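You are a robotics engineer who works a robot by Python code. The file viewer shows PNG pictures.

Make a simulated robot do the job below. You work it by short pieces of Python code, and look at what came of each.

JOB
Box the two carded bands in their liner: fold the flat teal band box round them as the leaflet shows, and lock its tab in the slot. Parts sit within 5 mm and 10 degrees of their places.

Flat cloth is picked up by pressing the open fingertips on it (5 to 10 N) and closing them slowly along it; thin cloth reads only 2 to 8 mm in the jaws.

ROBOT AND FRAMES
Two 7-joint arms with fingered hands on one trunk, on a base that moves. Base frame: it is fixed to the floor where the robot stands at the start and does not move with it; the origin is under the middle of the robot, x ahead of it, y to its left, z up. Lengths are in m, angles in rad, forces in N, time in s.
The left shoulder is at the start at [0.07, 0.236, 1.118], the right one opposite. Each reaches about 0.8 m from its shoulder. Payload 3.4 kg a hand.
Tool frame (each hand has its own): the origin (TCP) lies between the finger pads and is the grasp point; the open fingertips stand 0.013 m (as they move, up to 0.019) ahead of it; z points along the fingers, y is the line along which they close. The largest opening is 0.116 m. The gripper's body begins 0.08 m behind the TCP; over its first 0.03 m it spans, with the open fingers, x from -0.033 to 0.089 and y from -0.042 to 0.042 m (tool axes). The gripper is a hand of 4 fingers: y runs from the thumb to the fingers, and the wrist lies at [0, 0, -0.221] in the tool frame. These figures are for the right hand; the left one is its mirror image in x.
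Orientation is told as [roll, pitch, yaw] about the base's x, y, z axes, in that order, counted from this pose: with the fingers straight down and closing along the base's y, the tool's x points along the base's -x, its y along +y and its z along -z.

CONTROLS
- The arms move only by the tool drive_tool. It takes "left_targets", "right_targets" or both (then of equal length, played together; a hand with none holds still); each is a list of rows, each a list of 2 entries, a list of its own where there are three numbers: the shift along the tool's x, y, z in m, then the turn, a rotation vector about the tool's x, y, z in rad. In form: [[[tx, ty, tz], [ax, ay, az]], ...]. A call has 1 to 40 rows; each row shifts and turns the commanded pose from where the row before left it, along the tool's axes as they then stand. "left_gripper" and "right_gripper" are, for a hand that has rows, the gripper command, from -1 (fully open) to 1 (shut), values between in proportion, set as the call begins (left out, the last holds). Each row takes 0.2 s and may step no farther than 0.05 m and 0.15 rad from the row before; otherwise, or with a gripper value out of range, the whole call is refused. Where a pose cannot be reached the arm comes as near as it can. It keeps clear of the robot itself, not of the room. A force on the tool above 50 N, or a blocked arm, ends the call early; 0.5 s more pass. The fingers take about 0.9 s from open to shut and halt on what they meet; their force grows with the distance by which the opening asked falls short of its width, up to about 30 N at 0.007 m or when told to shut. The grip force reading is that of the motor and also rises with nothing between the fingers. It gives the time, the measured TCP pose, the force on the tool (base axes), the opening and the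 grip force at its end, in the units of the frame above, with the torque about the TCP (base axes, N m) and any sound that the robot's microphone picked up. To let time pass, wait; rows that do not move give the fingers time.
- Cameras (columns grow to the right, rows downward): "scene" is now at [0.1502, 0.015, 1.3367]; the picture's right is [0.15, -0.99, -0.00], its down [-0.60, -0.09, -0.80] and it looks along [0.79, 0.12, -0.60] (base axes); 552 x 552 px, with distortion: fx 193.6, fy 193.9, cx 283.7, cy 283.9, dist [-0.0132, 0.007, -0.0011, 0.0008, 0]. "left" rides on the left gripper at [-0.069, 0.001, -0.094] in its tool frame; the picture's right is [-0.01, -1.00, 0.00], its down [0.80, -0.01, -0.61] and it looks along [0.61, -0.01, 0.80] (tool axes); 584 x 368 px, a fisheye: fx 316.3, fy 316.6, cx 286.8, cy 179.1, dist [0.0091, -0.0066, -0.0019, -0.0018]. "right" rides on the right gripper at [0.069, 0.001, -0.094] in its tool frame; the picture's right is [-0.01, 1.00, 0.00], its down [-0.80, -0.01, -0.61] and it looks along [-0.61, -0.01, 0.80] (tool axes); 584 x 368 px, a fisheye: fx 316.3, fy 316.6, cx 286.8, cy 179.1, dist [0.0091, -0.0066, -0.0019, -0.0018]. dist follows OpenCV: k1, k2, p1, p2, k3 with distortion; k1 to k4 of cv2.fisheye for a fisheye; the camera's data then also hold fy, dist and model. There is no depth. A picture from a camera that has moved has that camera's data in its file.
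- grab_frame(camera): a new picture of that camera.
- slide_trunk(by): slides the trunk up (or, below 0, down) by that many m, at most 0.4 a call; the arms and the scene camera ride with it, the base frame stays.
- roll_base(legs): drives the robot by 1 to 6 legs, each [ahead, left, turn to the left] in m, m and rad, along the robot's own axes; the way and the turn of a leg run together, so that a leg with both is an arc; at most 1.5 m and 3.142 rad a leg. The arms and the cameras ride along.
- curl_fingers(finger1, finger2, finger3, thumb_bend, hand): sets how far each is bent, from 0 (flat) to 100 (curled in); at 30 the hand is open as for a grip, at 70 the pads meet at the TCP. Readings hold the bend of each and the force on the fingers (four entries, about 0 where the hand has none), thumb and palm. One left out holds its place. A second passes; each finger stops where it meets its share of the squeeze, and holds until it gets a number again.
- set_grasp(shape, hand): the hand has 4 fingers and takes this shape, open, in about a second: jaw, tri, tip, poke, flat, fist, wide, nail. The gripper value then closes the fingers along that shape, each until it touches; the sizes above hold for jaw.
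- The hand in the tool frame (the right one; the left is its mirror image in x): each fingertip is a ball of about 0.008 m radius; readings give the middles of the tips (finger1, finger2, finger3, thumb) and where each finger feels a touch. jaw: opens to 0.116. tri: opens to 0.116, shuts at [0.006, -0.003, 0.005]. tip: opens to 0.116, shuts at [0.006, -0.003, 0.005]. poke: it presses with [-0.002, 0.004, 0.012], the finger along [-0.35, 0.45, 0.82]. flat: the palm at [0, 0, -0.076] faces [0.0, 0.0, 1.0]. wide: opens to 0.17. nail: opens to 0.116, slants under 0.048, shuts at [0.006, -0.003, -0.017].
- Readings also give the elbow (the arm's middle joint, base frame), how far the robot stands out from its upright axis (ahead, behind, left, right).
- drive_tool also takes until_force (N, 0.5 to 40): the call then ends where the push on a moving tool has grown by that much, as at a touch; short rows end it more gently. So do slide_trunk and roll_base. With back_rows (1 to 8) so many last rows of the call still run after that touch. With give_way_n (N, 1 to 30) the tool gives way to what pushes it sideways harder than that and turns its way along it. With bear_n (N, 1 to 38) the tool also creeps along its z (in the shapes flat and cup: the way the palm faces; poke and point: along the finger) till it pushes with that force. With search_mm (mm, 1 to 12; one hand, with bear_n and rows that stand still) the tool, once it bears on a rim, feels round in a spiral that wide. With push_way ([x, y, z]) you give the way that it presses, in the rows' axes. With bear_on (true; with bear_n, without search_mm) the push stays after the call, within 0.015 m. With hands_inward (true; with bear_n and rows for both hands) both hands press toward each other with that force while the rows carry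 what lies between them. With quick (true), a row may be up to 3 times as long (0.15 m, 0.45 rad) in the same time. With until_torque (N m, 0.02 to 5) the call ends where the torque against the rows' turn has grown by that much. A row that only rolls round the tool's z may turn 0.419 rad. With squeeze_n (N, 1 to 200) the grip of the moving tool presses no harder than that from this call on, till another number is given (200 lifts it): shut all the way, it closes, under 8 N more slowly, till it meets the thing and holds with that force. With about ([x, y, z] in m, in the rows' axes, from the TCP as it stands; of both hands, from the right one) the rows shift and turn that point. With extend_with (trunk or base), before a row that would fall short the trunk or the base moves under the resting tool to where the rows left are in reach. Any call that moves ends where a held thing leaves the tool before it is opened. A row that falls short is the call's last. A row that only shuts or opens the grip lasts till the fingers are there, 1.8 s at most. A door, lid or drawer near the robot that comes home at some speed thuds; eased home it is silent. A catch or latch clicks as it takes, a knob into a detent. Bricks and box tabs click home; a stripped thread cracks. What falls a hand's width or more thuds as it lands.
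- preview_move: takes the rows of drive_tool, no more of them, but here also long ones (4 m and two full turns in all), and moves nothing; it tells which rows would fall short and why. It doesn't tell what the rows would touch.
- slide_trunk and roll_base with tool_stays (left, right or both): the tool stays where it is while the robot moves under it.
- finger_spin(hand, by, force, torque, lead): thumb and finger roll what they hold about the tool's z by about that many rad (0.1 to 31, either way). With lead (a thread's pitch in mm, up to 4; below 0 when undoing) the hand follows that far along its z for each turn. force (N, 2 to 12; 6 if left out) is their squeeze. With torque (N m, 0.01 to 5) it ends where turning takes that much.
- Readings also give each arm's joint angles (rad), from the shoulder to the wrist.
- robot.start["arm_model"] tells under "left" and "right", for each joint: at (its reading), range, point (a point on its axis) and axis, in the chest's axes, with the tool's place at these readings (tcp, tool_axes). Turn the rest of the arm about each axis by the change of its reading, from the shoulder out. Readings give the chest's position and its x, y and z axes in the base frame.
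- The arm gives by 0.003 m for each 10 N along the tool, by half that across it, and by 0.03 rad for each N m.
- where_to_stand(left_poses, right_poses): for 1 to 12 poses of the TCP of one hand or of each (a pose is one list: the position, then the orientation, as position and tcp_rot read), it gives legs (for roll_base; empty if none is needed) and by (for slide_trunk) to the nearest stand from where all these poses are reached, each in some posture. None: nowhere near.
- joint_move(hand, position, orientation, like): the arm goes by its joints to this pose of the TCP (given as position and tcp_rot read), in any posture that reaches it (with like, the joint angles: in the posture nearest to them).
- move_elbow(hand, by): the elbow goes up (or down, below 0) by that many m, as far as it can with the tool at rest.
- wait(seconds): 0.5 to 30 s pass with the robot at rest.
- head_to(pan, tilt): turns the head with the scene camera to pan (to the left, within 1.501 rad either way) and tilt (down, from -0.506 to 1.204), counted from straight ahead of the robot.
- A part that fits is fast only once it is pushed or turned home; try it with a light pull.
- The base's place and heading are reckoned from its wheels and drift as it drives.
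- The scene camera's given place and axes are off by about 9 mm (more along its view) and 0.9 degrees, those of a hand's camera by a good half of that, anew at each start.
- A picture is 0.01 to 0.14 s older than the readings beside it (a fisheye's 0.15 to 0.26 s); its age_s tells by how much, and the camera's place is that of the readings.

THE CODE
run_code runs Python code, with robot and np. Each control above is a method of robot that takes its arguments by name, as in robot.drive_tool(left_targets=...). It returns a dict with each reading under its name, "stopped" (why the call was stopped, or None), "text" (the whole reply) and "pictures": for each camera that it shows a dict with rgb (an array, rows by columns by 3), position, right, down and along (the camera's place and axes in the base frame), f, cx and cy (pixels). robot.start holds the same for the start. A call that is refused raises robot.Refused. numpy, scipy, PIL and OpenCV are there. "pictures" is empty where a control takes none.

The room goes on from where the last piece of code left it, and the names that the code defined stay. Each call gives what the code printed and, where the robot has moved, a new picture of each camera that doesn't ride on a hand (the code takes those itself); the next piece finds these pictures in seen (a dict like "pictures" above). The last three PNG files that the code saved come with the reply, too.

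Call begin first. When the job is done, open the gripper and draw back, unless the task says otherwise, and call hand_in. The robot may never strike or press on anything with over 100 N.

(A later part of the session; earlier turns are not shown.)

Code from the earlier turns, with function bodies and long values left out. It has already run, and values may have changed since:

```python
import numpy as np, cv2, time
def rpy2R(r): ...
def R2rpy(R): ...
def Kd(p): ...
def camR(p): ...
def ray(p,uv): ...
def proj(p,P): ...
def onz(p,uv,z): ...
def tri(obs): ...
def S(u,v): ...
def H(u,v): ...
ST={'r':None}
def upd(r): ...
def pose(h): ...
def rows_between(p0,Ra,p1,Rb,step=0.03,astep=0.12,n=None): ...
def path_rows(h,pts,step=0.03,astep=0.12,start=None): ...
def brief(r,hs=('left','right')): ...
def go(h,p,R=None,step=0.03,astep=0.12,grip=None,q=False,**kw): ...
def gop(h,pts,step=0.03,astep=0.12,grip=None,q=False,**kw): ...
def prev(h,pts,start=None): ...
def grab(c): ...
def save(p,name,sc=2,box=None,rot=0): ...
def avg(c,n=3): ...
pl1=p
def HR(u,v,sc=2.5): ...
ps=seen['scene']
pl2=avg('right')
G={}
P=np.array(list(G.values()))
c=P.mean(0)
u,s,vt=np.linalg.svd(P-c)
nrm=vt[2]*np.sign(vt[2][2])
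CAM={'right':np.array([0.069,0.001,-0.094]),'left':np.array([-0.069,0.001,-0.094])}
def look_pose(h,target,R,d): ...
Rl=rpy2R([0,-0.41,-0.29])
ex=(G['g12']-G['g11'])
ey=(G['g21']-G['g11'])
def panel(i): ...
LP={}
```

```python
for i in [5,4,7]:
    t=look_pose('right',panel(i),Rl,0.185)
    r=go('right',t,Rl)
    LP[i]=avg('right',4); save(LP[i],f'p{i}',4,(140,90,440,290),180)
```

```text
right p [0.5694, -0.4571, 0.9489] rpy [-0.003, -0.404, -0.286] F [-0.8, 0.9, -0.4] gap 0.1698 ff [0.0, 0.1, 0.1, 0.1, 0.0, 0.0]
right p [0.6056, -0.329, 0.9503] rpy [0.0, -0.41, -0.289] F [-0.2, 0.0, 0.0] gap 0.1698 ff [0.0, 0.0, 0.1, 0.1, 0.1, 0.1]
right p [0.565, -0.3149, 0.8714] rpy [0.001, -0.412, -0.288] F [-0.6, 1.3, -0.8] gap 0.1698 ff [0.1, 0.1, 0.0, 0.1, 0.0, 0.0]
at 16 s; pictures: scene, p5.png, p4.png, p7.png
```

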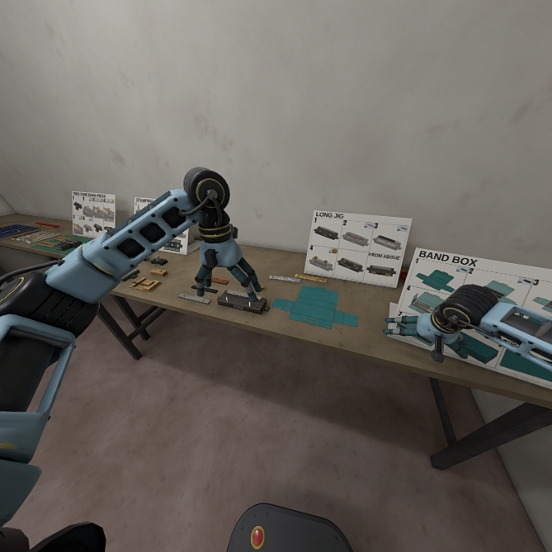

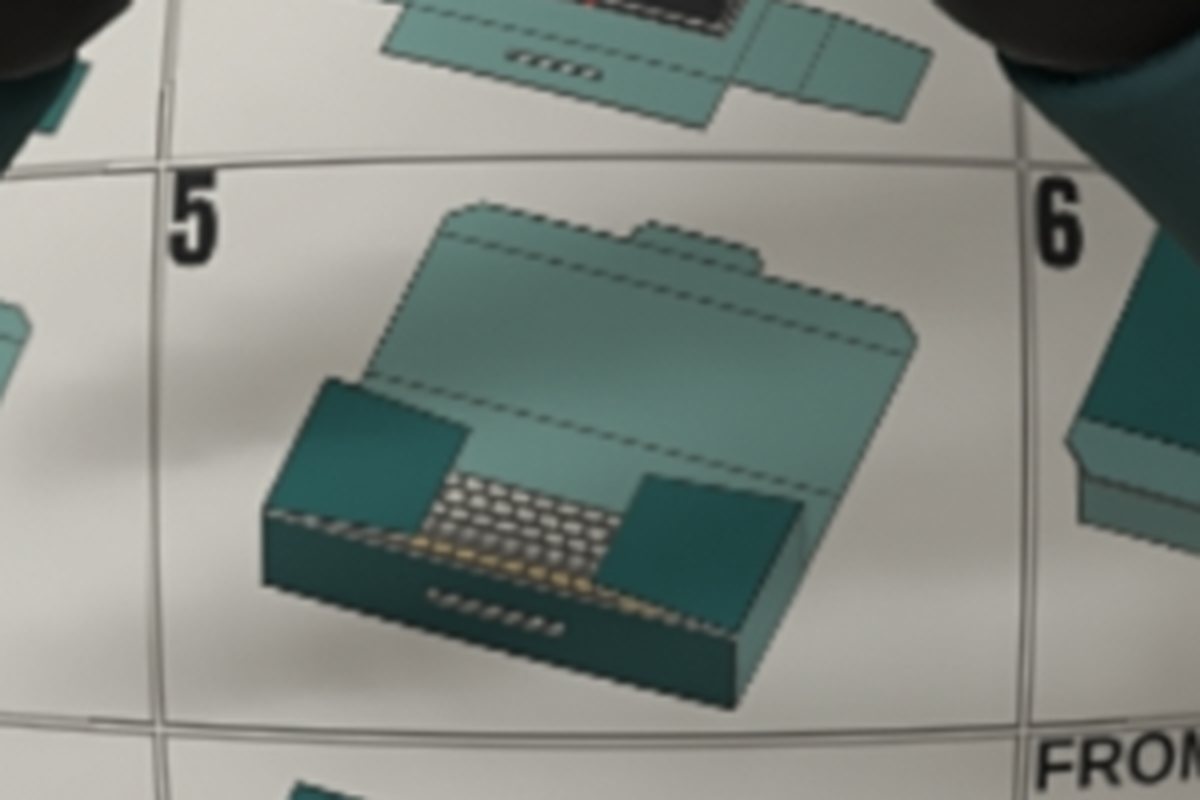

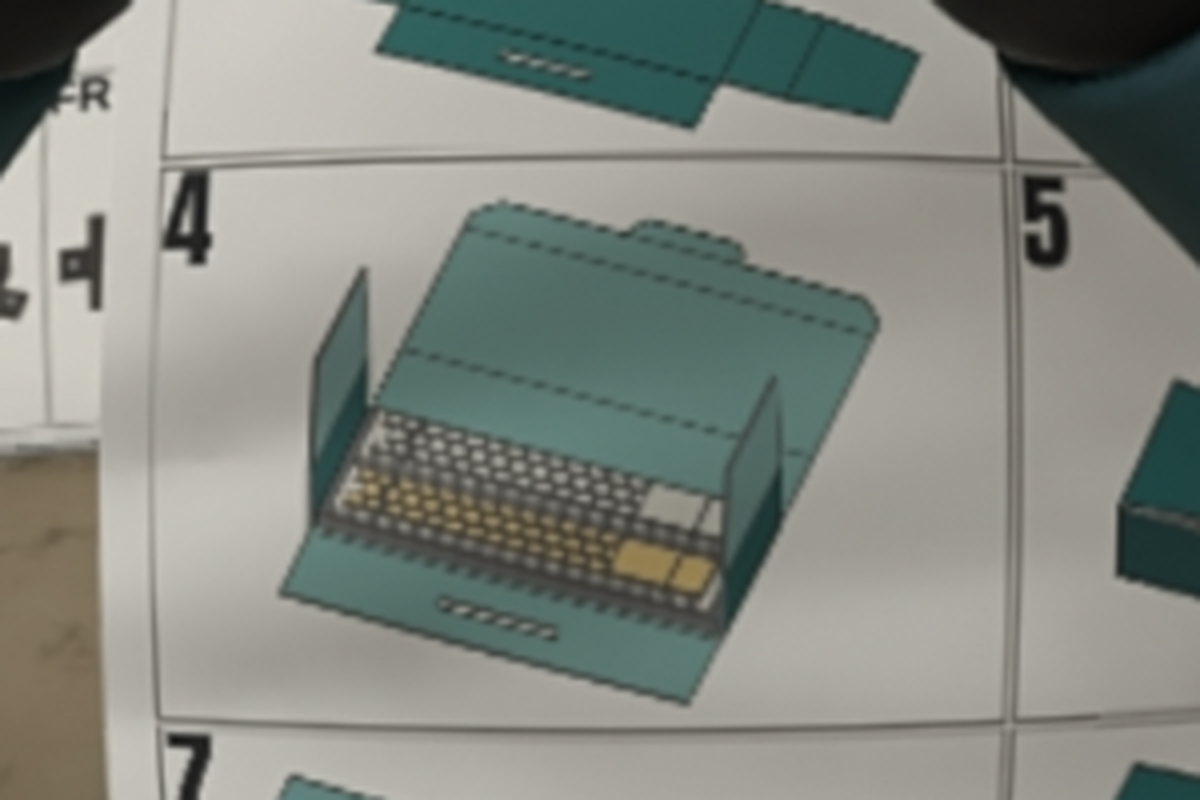

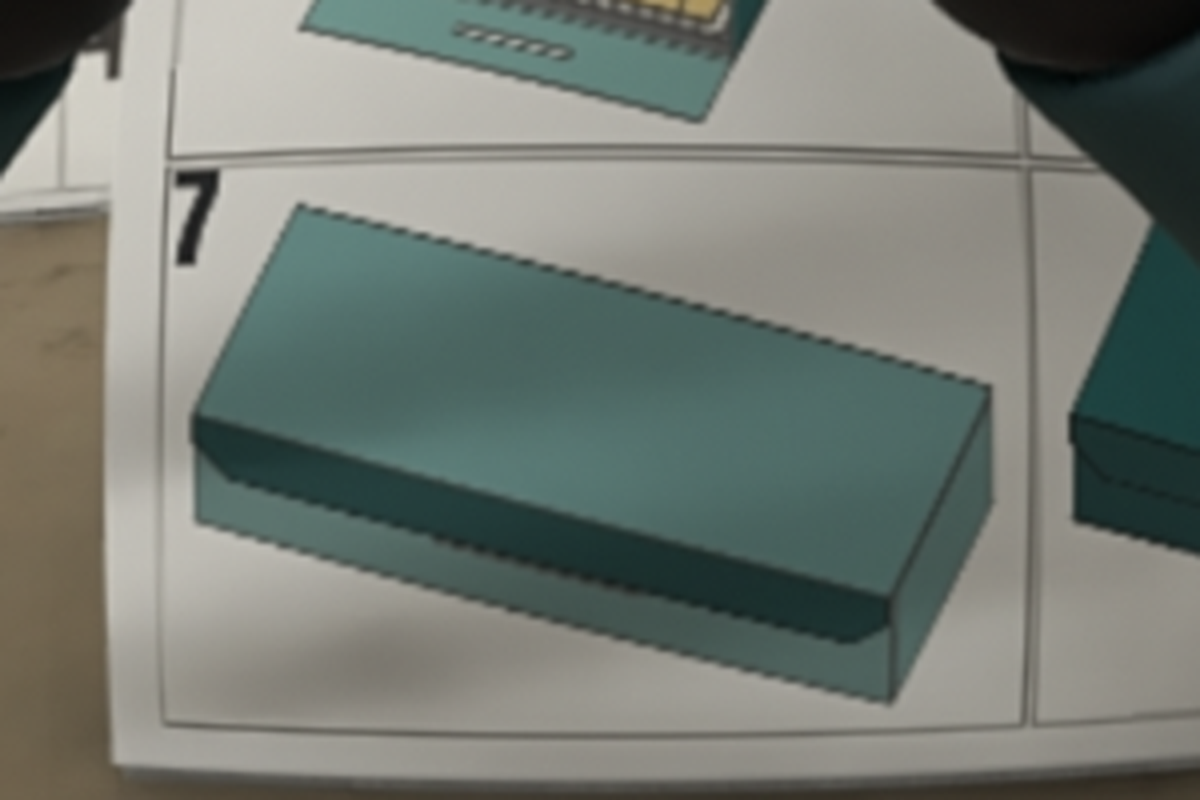

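```python
r=gop('right',[([0.52,-0.28,0.93],Rl),([0.52,-0.15,1.05],rpy2R([0,0,-0.29])),([0.56,-0.05,1.05],rpy2R([0,0,-0.29]))])
pa=avg('right'); save(pa,'right',2.5,rot=180)
save(seen['scene'],'sc',5,(100,200,420,360))
```

```text
right p [0.5617, -0.0501, 1.0486] rpy [-0.002, -0.002, -0.293] F [0.4, 0.0, -0.4] gap 0.1698 ff [0.1, 0.0, 0.0, 0.0, 0.0, 0.1]
at 20 s; pictures: scene, right.png, sc.png
```

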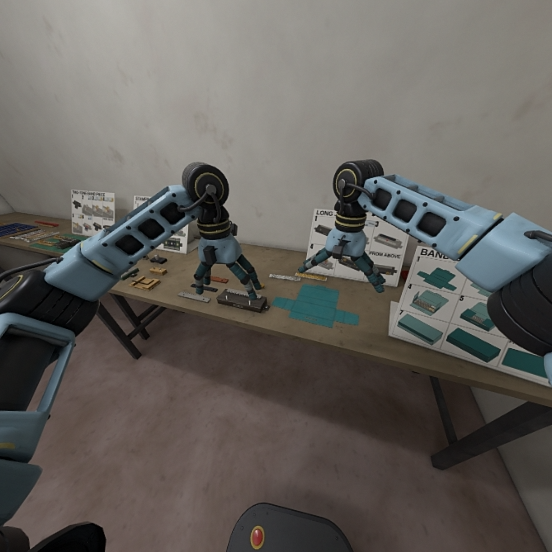

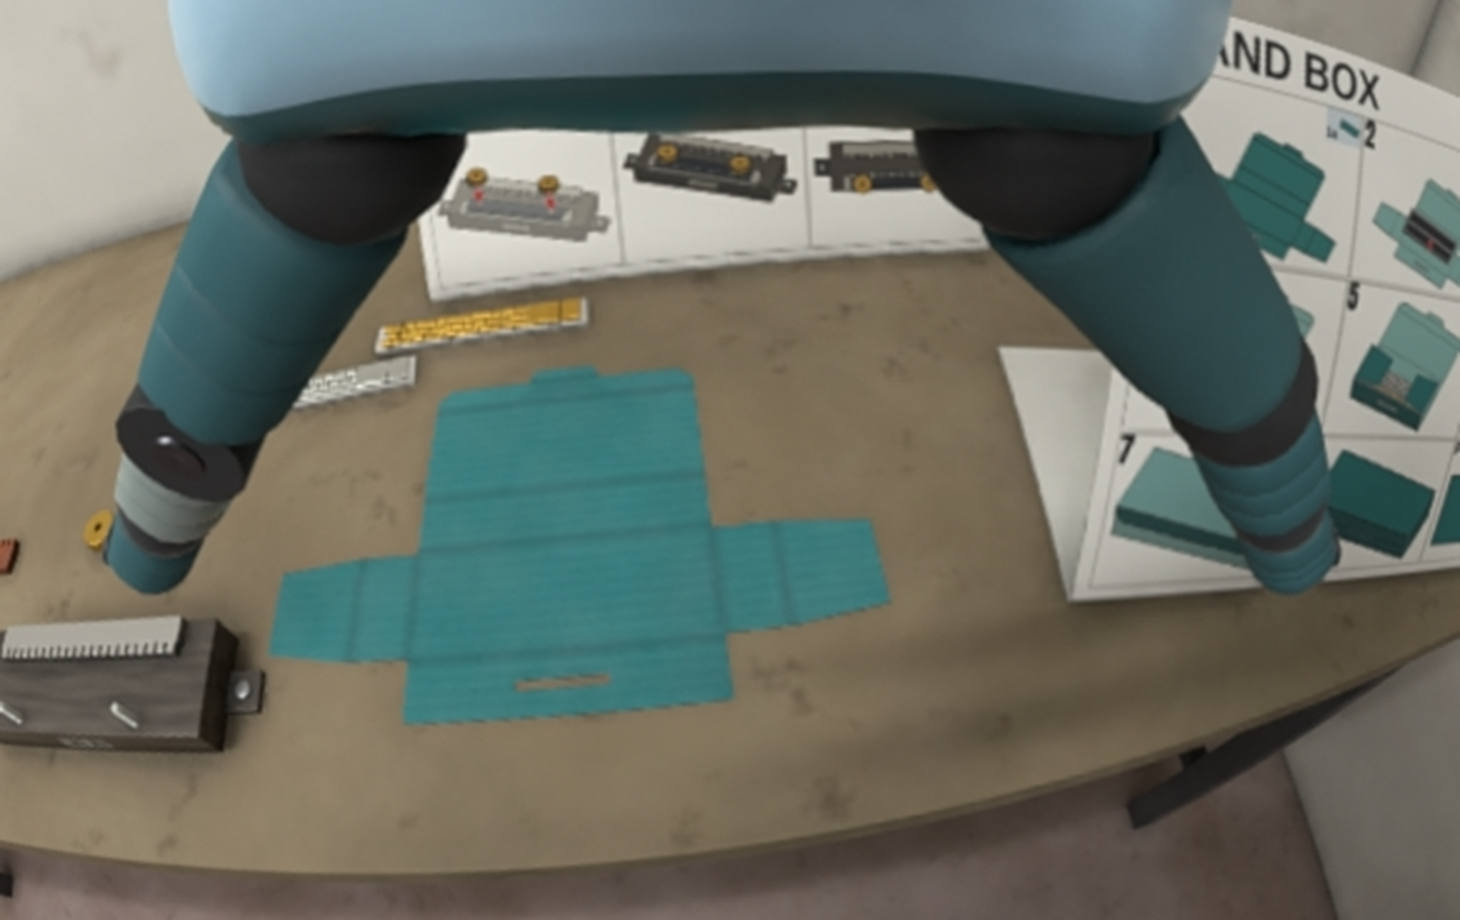

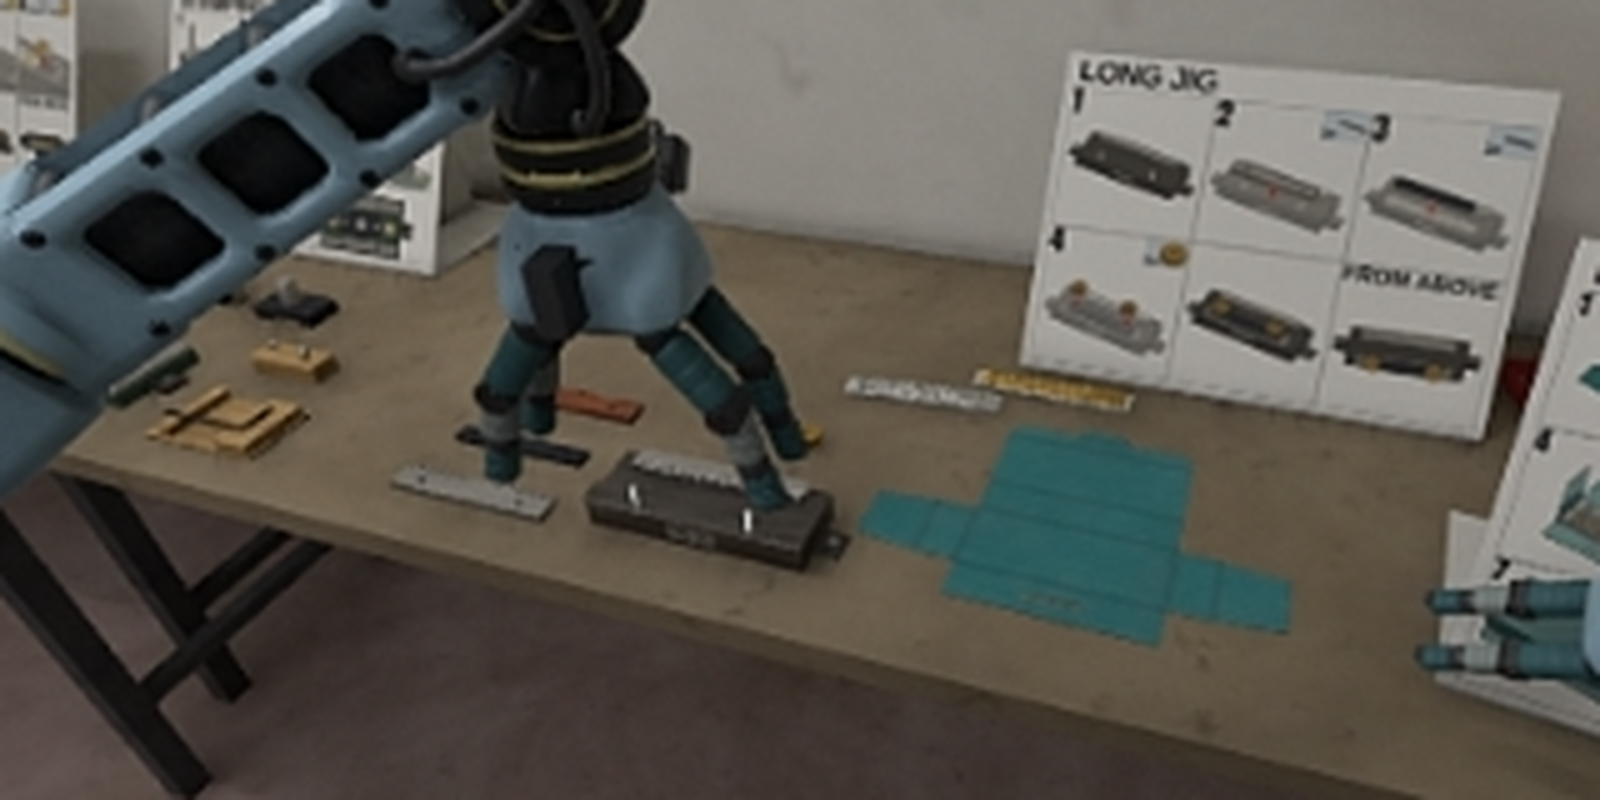

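```python
r=go('right',[0.42,-0.30,1.10],rpy2R([0,0,0]))
r=upd(robot.slide_trunk(by=0.2)); brief(r)
r=upd(robot.head_to(pan=0.8,tilt=0.6)); p=avg('scene'); save(p,'s1',2.5); s1=p
r=upd(robot.head_to(pan=-0.4,tilt=0.6)); p=avg('scene'); save(p,'s2',2.5); s2=p
```

```text
right p [0.4185, -0.3003, 1.0995] rpy [0.004, -0.001, -0.002] F [-0.3, 0.1, -0.2] gap 0.1698 ff [0.1, 0.0, 0.0, 0.0, 0.0, 0.0]
left p [0.4885, 0.2115, 1.2503] rpy [0.001, 0.004, 0.0] F [-0.1, 0.8, -0.6] gap 0.1158 ff [0.0, 0.0, 0.1, 0.0, 0.0, 0.1]
right p [0.4198, -0.2995, 1.2986] rpy [0.004, 0.001, -0.002] F [-0.8, -0.3, 0.4] gap 0.1698 ff [0.1, 0.0, 0.0, 0.0, 0.0, 0.1]
at 30 s; pictures: scene, s1.png, s2.png
```

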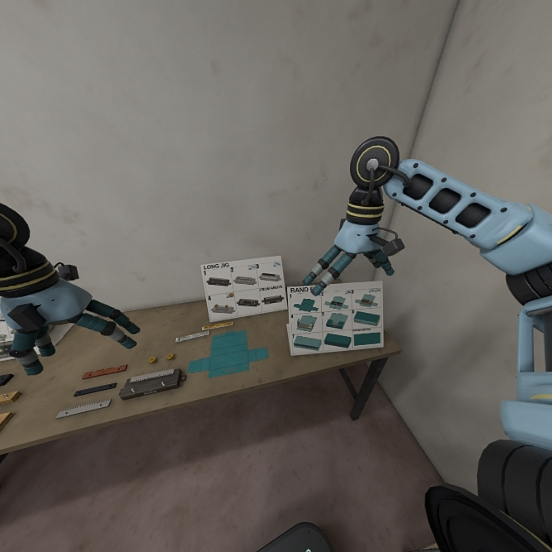

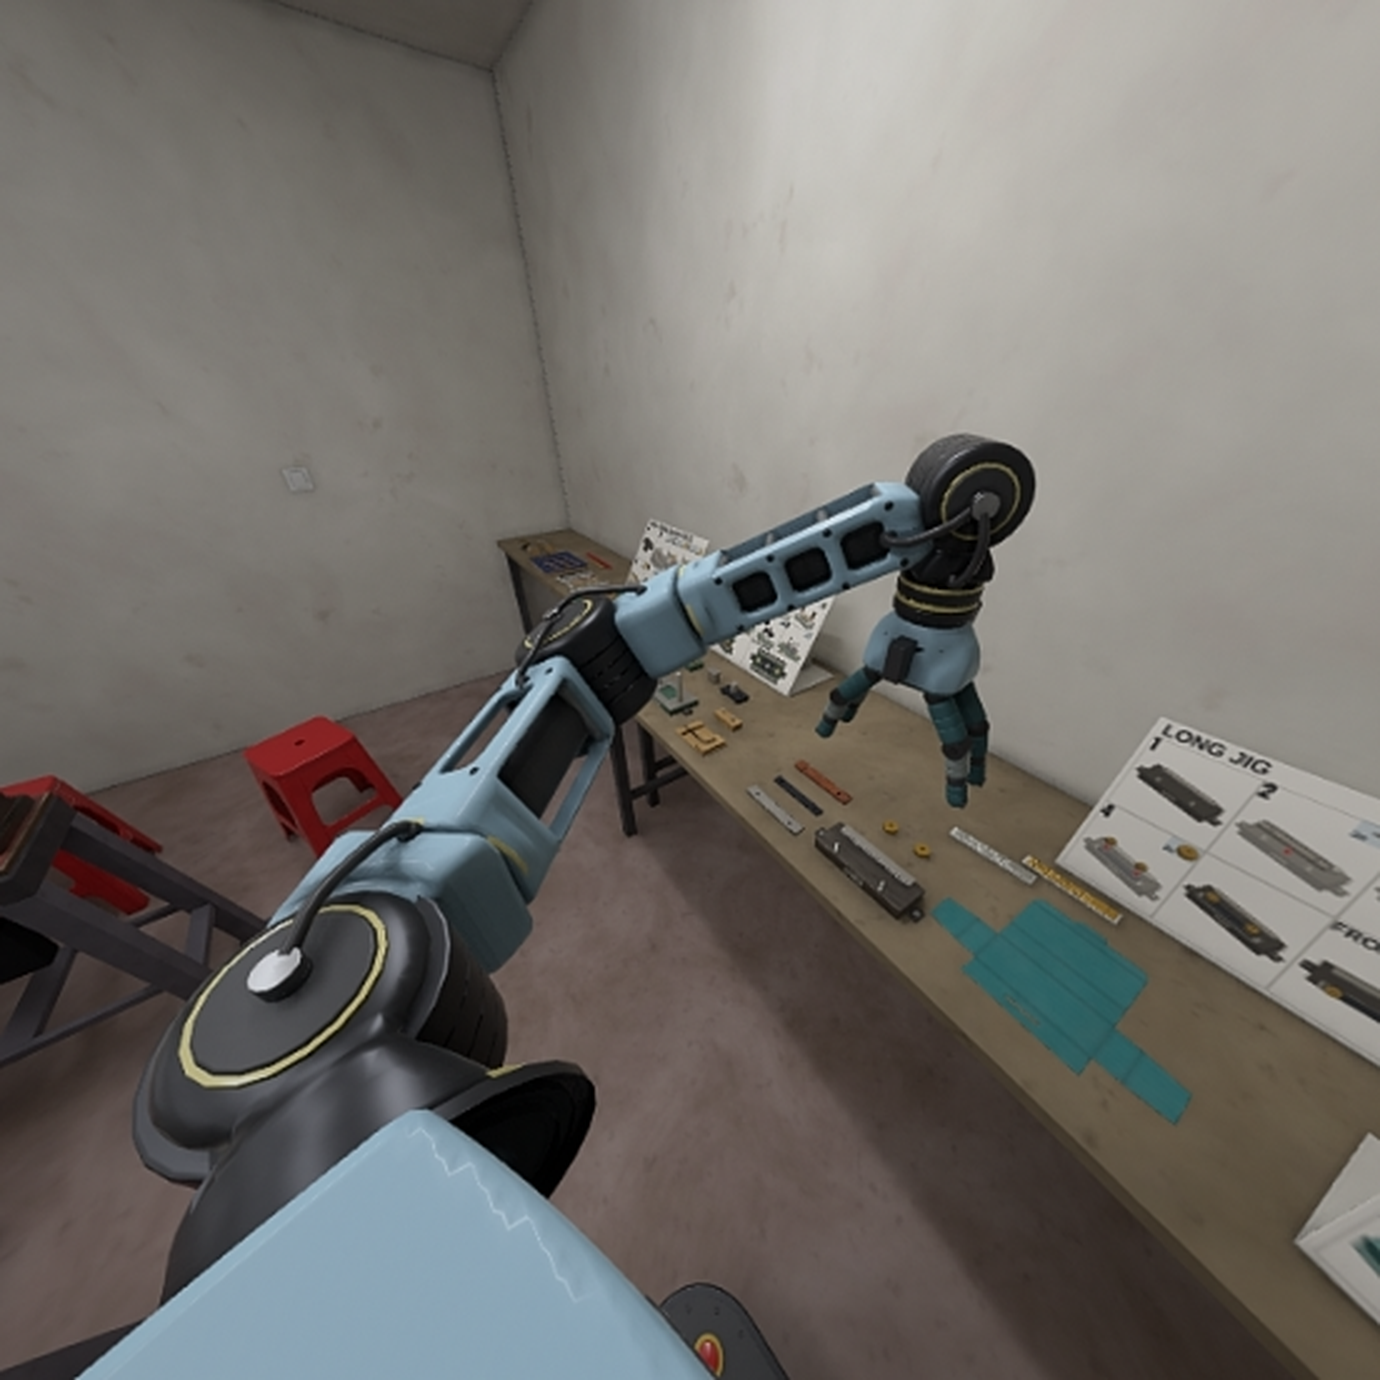

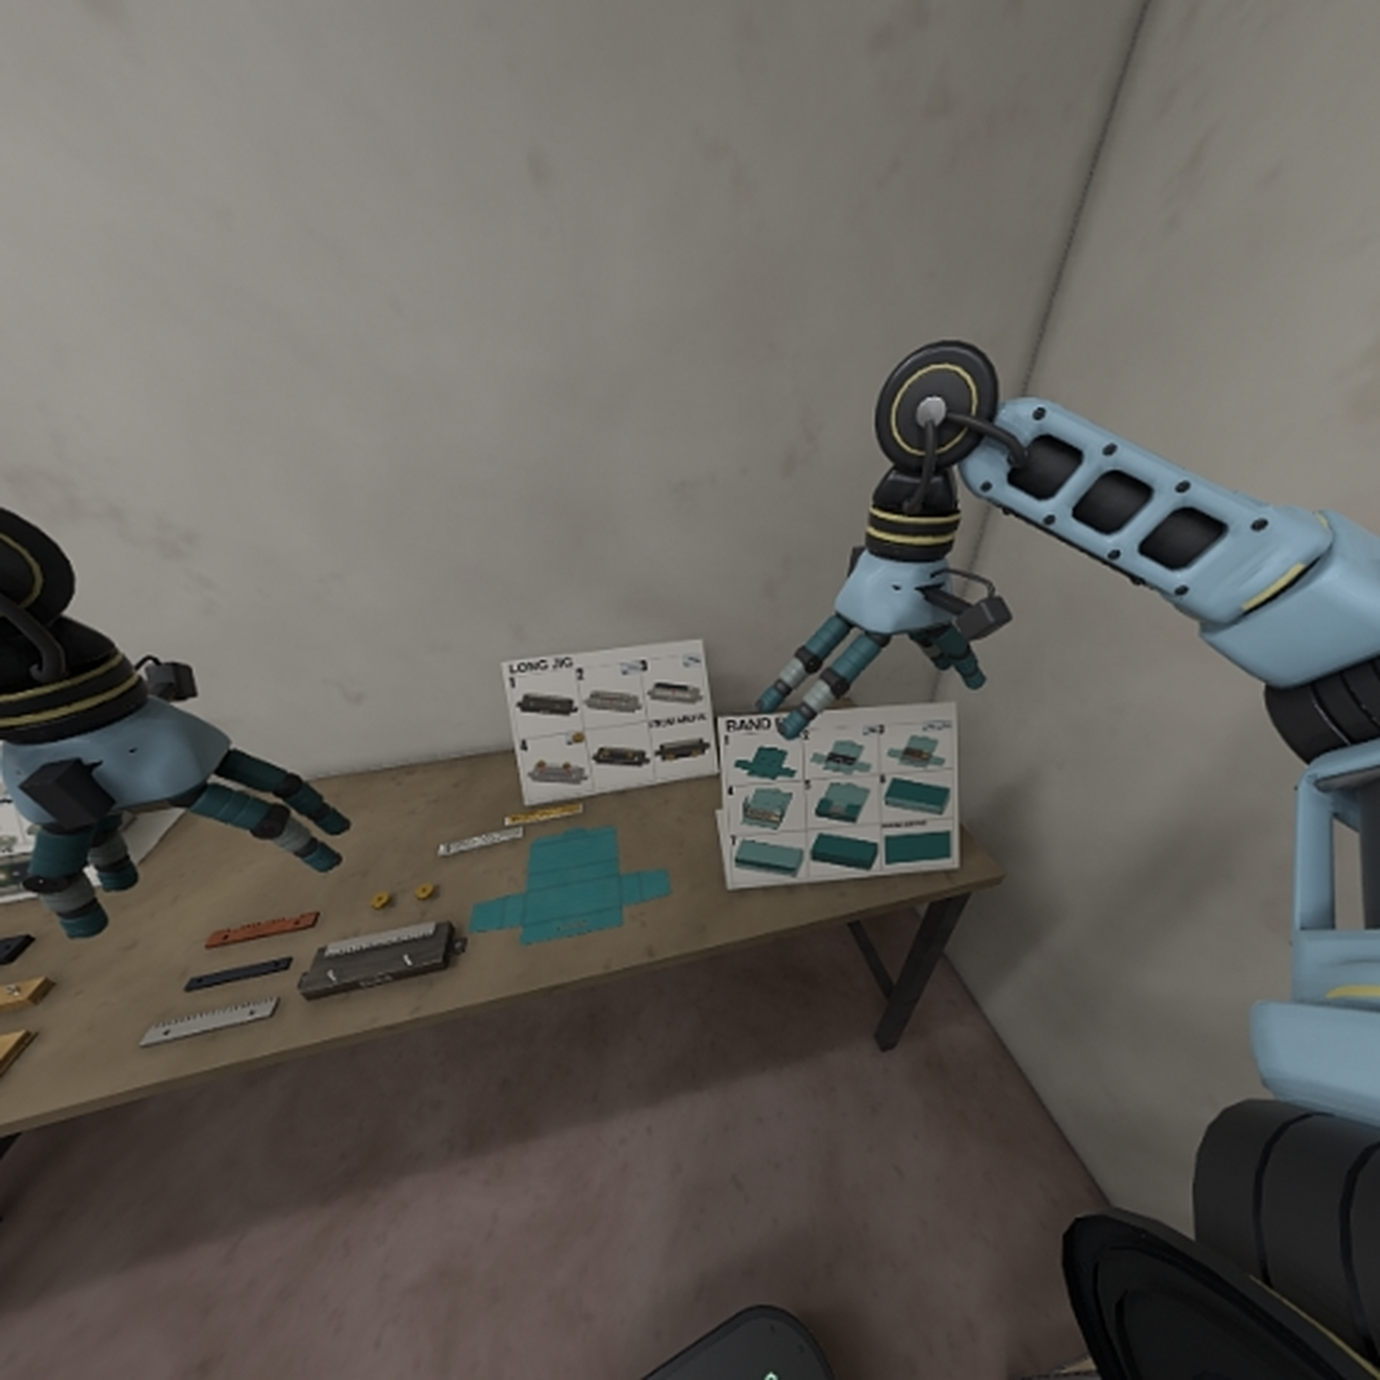

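```python
def U(u,v,sc=2.5): return ((u+.5)/sc-.5,(v+.5)/sc-.5)
for n,a,b in [('fl',(521,944),(404,724)),('fr',(622,927),(733,697)),('rr1',(669,896),(890,602)),('ll',(470,933),(271,654)),('gold r',(582,812),(588,322))]:
    print(n,tri([(s2,U(*a)),(pa,HR(*b))]))
for a in [(0,1120),(500,995),(1003,876),(850,705),(300,780),(500,752)]: print(a,onz(s2,U(*a),0.795).round(3))
for a in [(404,724),(733,697),(690,372),(440,402),(590,310),(380,345),(1075,600),(1000,348),(432,300),(980,250),(262,690)]: print(a,onz(pa,HR(*a),0.795).round(3))
```

```text
fl (array([0.62966508, 0.0735242 , 0.83223657]), [1.2755412637152206, 4.559525796542048])
fr (array([ 0.63723253, -0.07672416,  0.76009367]), [1.5847918459776165, 4.971285938587436])
rr1 (array([ 0.6705785 , -0.17684209,  0.74709571]), [0.8964682384533901, 2.7154877865846605])
ll (array([0.68147044, 0.14412203, 0.82806026]), [0.8967005001314041, 2.936239084469819])
gold r (array([ 0.95728139, -0.06184615,  0.73982288]), [1.6914633901457856, 4.7393576975733405])
(0, 1120) [0.668 0.671 0.795]
(500, 995) [0.581 0.111 0.795]
(1003, 876) [ 0.445 -0.743  0.795]
(850, 705) [ 1.013 -0.824  0.795]
(300, 780) [1.242 0.501 0.795]
(500, 752) [1.172 0.078 0.795]
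(404, 724) [0.65  0.091 0.795]
(733, 697) [ 0.623 -0.067  0.795]
(690, 372) [ 0.83  -0.102  0.795]
(440, 402) [0.855 0.054 0.795]
(590, 310) [ 0.907 -0.053  0.795]
(380, 345) [0.925 0.095 0.795]
(1075, 600) [ 0.615 -0.251  0.795]
(1000, 348) [ 0.794 -0.303  0.795]
(432, 300) [0.96  0.056 0.795]
(980, 250) [ 0.893 -0.344  0.795]
(262, 690) [0.685 0.171 0.795]
at 30 s; pictures: none, as the robot has not moved
```

```python
r=upd(robot.roll_base(legs=[[0,0,-0.16],[0.18,0.03,0]])); print(r['text'])
r=upd(robot.head_to(pan=-0.1,tilt=0.85)); p=avg('scene'); save(p,'s2',2.5); s2=p
```

```text
t: 32.7
left_position: [0.6963, 0.1269, 1.2506]
left_tcp_rot: [0.0, 0.005, -0.164]
left_contact_force: [-0.5, -0.2, -0.4]
left_torque: [-0.01, 0.0, -0.01]
left_finger_gap: 0.1158
left_finger_force: 0.1
left_shape: jaw
left_bend: [30.0, 30.0, 30.0, 30.0]
left_finger forces: [0.0, 0.1, 0.1, 0.0, 0.1, 0.0]
left_fingertips: [[-0.0195, 0.0655, 0.0048], [0.0191, 0.0659, 0.0042], [0.0187, -0.0657, 0.0049], [-0.0195, -0.0658, 0.005]]
left_joint angles: [1.627, 0.747, -1.159, 1.604, -1.51, 2.018, -0.693]
left_elbow: [0.5287, 0.3518, 1.3424]
right_position: [0.546, -0.362, 1.2984]
right_tcp_rot: [0.005, 0.003, -0.164]
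right_contact_force: [-0.3, 0.0, -0.4]
right_torque: [0.01, -0.05, 0.03]
right_finger_gap: 0.1698
right_finger_force: 0.0
right_shape: wide
right_bend: [0.0, 0.0, 0.0, 0.0]
right_finger forces: [0.1, 0.1, 0.0, 0.0, 0.0, 0.1]
right_fingertips: [[0.0188, 0.0938, -0.0129], [-0.0188, 0.0942, -0.0134], [-0.0183, -0.0932, -0.0126], [0.0193, -0.0934, -0.0142]]
right_joint angles: [2.135, 1.11, -1.606, 1.787, -1.203, 1.963, 2.321]
right_elbow: [0.2946, -0.4938, 1.395]
trunk travel left (down, up): [-0.824, 0.116]
robot x, y, heading: [0.1788, 0.0033, -0.162]
stands out: [0.585, 0.263, 0.477, 0.534]
chest position: [0.1849, -0.0002, 1.3158]
chest axes: [[0.9865, -0.1636, -0.0045], [0.1636, 0.9865, 0.0005], [0.0044, -0.0012, 1.0]]
head pan, tilt: [-0.4, 0.602]
at 34 s; pictures: scene, s2.png
```

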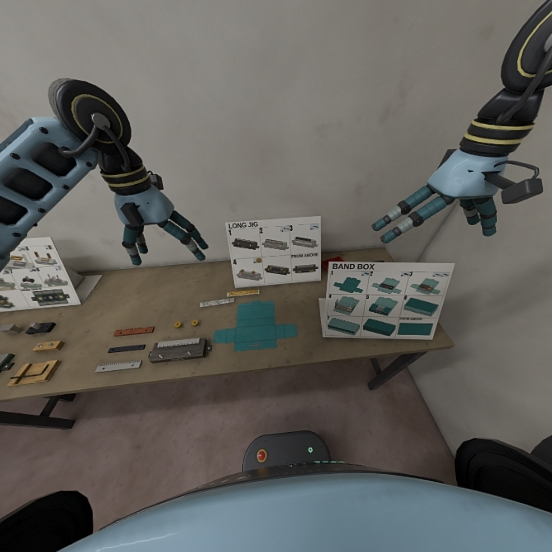

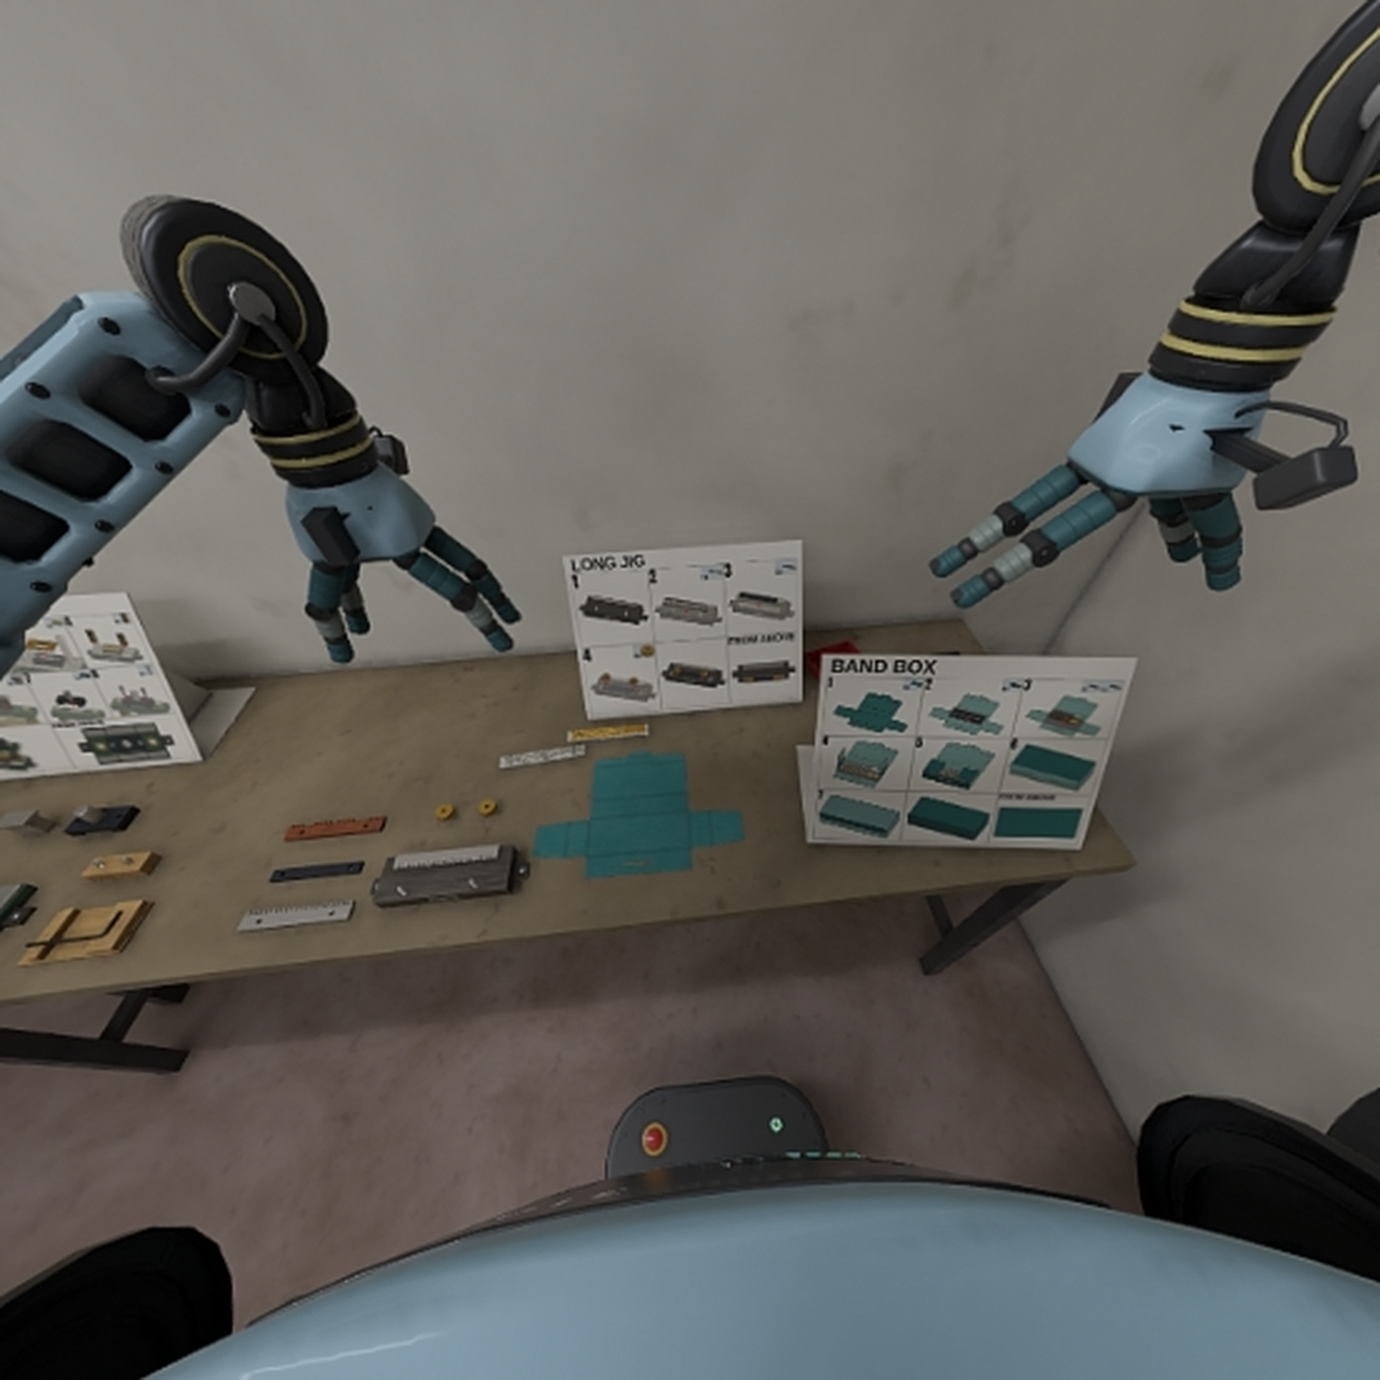

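```python
print(prev('right',[([0.78,-0.48,1.22],rpy2R([0,0.1,-0.16]))]))
r=go('right',[0.78,-0.48,1.22],rpy2R([0,0.1,-0.16]))
pb=avg('right'); save(pb,'right',2.5,rot=180)
```

```text
right hand would fall short: row 3 (row 3: the arm is stretched; short by 0.074 m and 0.035 rad; no clear posture reaches the last pose from here; it does with the base 0.2 m ahead and 0.0 to the left; it does with the tool turned by [-0.087, -0.524, 0.0] rad about the base axes; with extend_with the robot looks for a place from which the rows are in reach)
right fingertips at the last pose, as now bent (base frame): [[0.777, -0.384, 1.234], [0.815, -0.39, 1.23], [0.784, -0.576, 1.23], [0.747, -0.57, 1.235]]
right p [0.7174, -0.4495, 1.2405] rpy [-0.001, 0.074, -0.165] F [0.0, 0.3, -0.2] gap 0.1698 ff [0.0, 0.0, 0.0, 0.0, 0.1, 0.0]
at 36 s; pictures: scene, right.png
```

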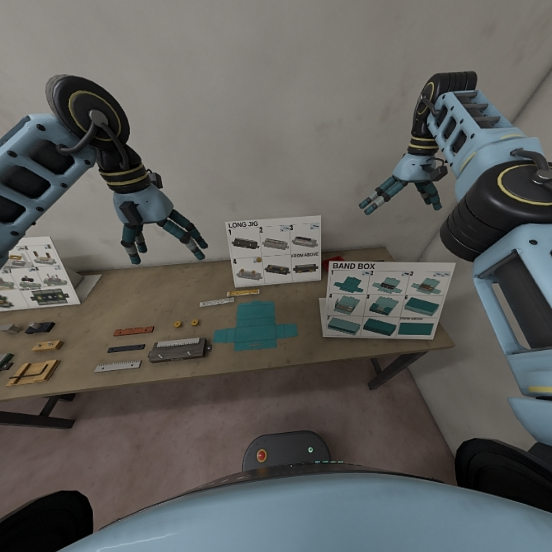

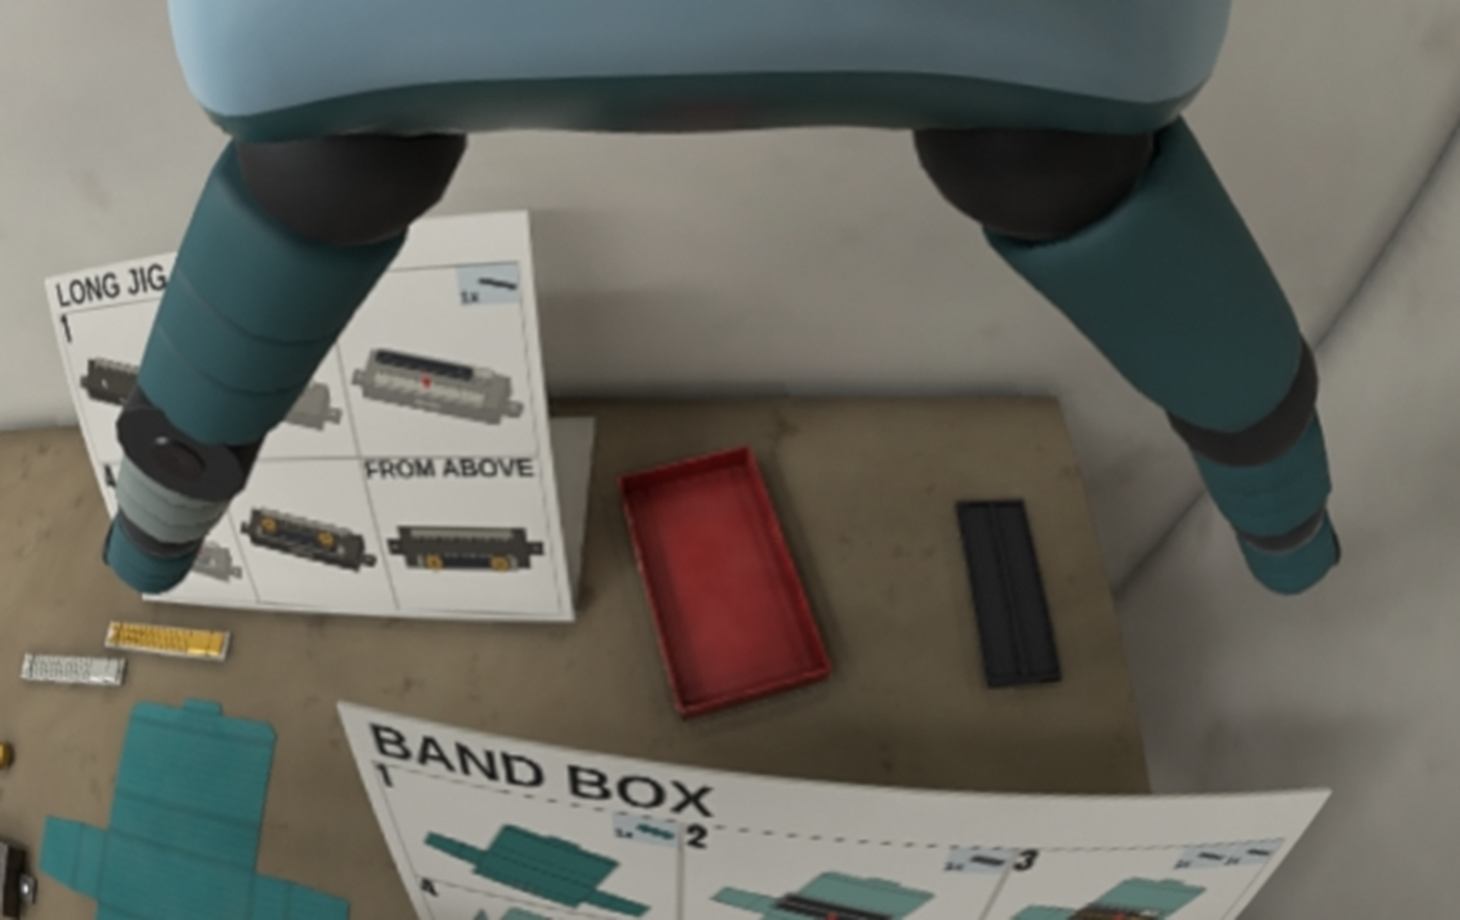

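```python
for n,a in [('liner',(958,502)),('liner',(1023,500)),('liner',(1061,680)),('liner',(989,687)),('tray',(683,716)),('tray',(830,675)),('tray',(750,450)),('tablecorner',(1057,396)),('table r',(1150,790)),('jig leaflet',(575,620))]: print(n,onz(pb,HR(*a),0.80).round(3))
print(tri([(s2,U(823,655)),(pb,HR(338,702))]))
print(tri([(s2,U(1137,657)),(pb,HR(1330,790))]))
print(tri([(s2,U(803,541)),(pb,HR(528,211))]))
print(tri([(s2,U(962,619)),(pb,HR(1057,396))]))
print(tri([(s2,U(648,735)),(pb,HR(228,660))]))
print(pb['position'],ST['r']['right_joint angles'],ST['r']['right_elbow'],ST['r']['chest position'])
```

```text
liner [ 0.944 -0.669  0.8  ]
liner [ 0.936 -0.726  0.8  ]
liner [ 0.78  -0.703  0.8  ]
liner [ 0.788 -0.646  0.8  ]
tray [ 0.81  -0.425  0.8  ]
tray [ 0.822 -0.533  0.8  ]
tray [ 1.023 -0.511  0.8  ]
tablecorner [ 1.035 -0.802  0.8  ]
table r [ 0.68  -0.747  0.8  ]
jig leaflet [ 0.895 -0.356  0.8  ]
(array([ 0.74952328, -0.30530204,  1.07273381]), [1.0148608508601435, 3.6544909334154356])
(array([ 0.63123767, -0.69050116,  1.07361104]), [5.731443662270054, 12.457899245214817])
(array([ 1.00908493, -0.38426993,  1.08180508]), [0.3255861914621804, 1.016839647935181])
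(array([ 0.97602028, -0.75773782,  0.87177478]), [1.8781417204289819, 4.712461815572725])
(array([ 0.88555373, -0.0643325 ,  0.81130151]), [0.7299881054734785, 1.688478955331666])
[ 0.6569 -0.4403  1.3403] [1.854, 0.302, -1.738, 0.176, -1.452, 1.89, 1.436] [0.4592, -0.3396, 1.3838] [0.1839, 0.0005, 1.3145]
at 36 s; pictures: none, as the robot has not moved
```

```python
for n,a in [('wall',(1020,915)),('wall',(1140,1150)),('leg front',(925,972)),('leg front2',(940,968)),('left leg',(185,1070))]: print(n,onz(s2,U(*a),0.0).round(3))
for n,a in [('edge',(1136,864)),('edge',(690,910)),('edge',(0,1000))]: print(n,onz(s2,U(*a),0.80).round(3))
for n,a in [('base',(720,1080)),('base',(610,1160)),('base',(828,1150))]: print(n,onz(s2,U(*a),0.25).round(3))
w=robot.where_to_stand(right_poses=[[0.862,-0.686,0.80,0,0,-0.15],[0.862,-0.686,1.12,0,0,-0.15]]); print(w['text'])
```

```text
wall [ 0.546 -1.072  0.   ]
wall [ 0.022 -0.985 -0.   ]
leg front [ 0.483 -0.708  0.   ]
leg front2 [ 0.481 -0.754  0.   ]
left leg [0.775 1.223 0.   ]
edge [ 0.443 -0.747  0.8  ]
edge [ 0.557 -0.066  0.8  ]
edge [0.681 0.816 0.8  ]
base [ 0.387 -0.071  0.25 ]
base [0.323 0.168 0.25 ]
base [ 0.227 -0.244  0.25 ]
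legs: [[0.375, -0.225, 0.0]]
by: 0.0
at 36 s; pictures: scene
```

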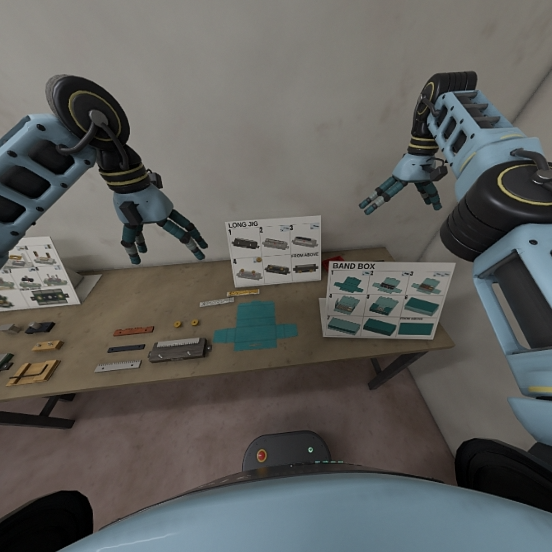

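```python
psi=-0.16; eu=np.array([np.cos(psi),np.sin(psi),0]); ev=np.array([-np.sin(psi),np.cos(psi),0]); ez=np.array([0,0,1.])
def W(u,v,z): return u*eu+v*ev+z*ez
def T(p): return np.array([np.dot(p,eu),np.dot(p,ev),p[2]])
r=go('right',W(0.62,-0.25,1.25),rpy2R([0,0,psi]))
pL=grab('left'); save(pL,'left',2)
r=go('left',W(0.62,0.33,1.22),rpy2R([0,0.2,psi+0.5]))
pL2=grab('left'); save(pL2,'left2',2)
print(ST['r']['robot x, y, heading'])
```

```text
right p [0.5733, -0.3457, 1.2507] rpy [0.002, -0.001, -0.157] F [-0.2, -0.4, -0.3] gap 0.1698 ff [0.0, 0.1, 0.1, 0.0, 0.0, 0.0]
left p [0.6631, 0.2279, 1.2211] rpy [0.0, 0.195, 0.341] F [0.5, 0.1, 0.1] gap 0.1158 ff [0.0, 0.1, 0.0, 0.0, 0.0, 0.1]
[0.1788, 0.0033, -0.162]
at 40 s; pictures: scene, left.png, left2.png
```

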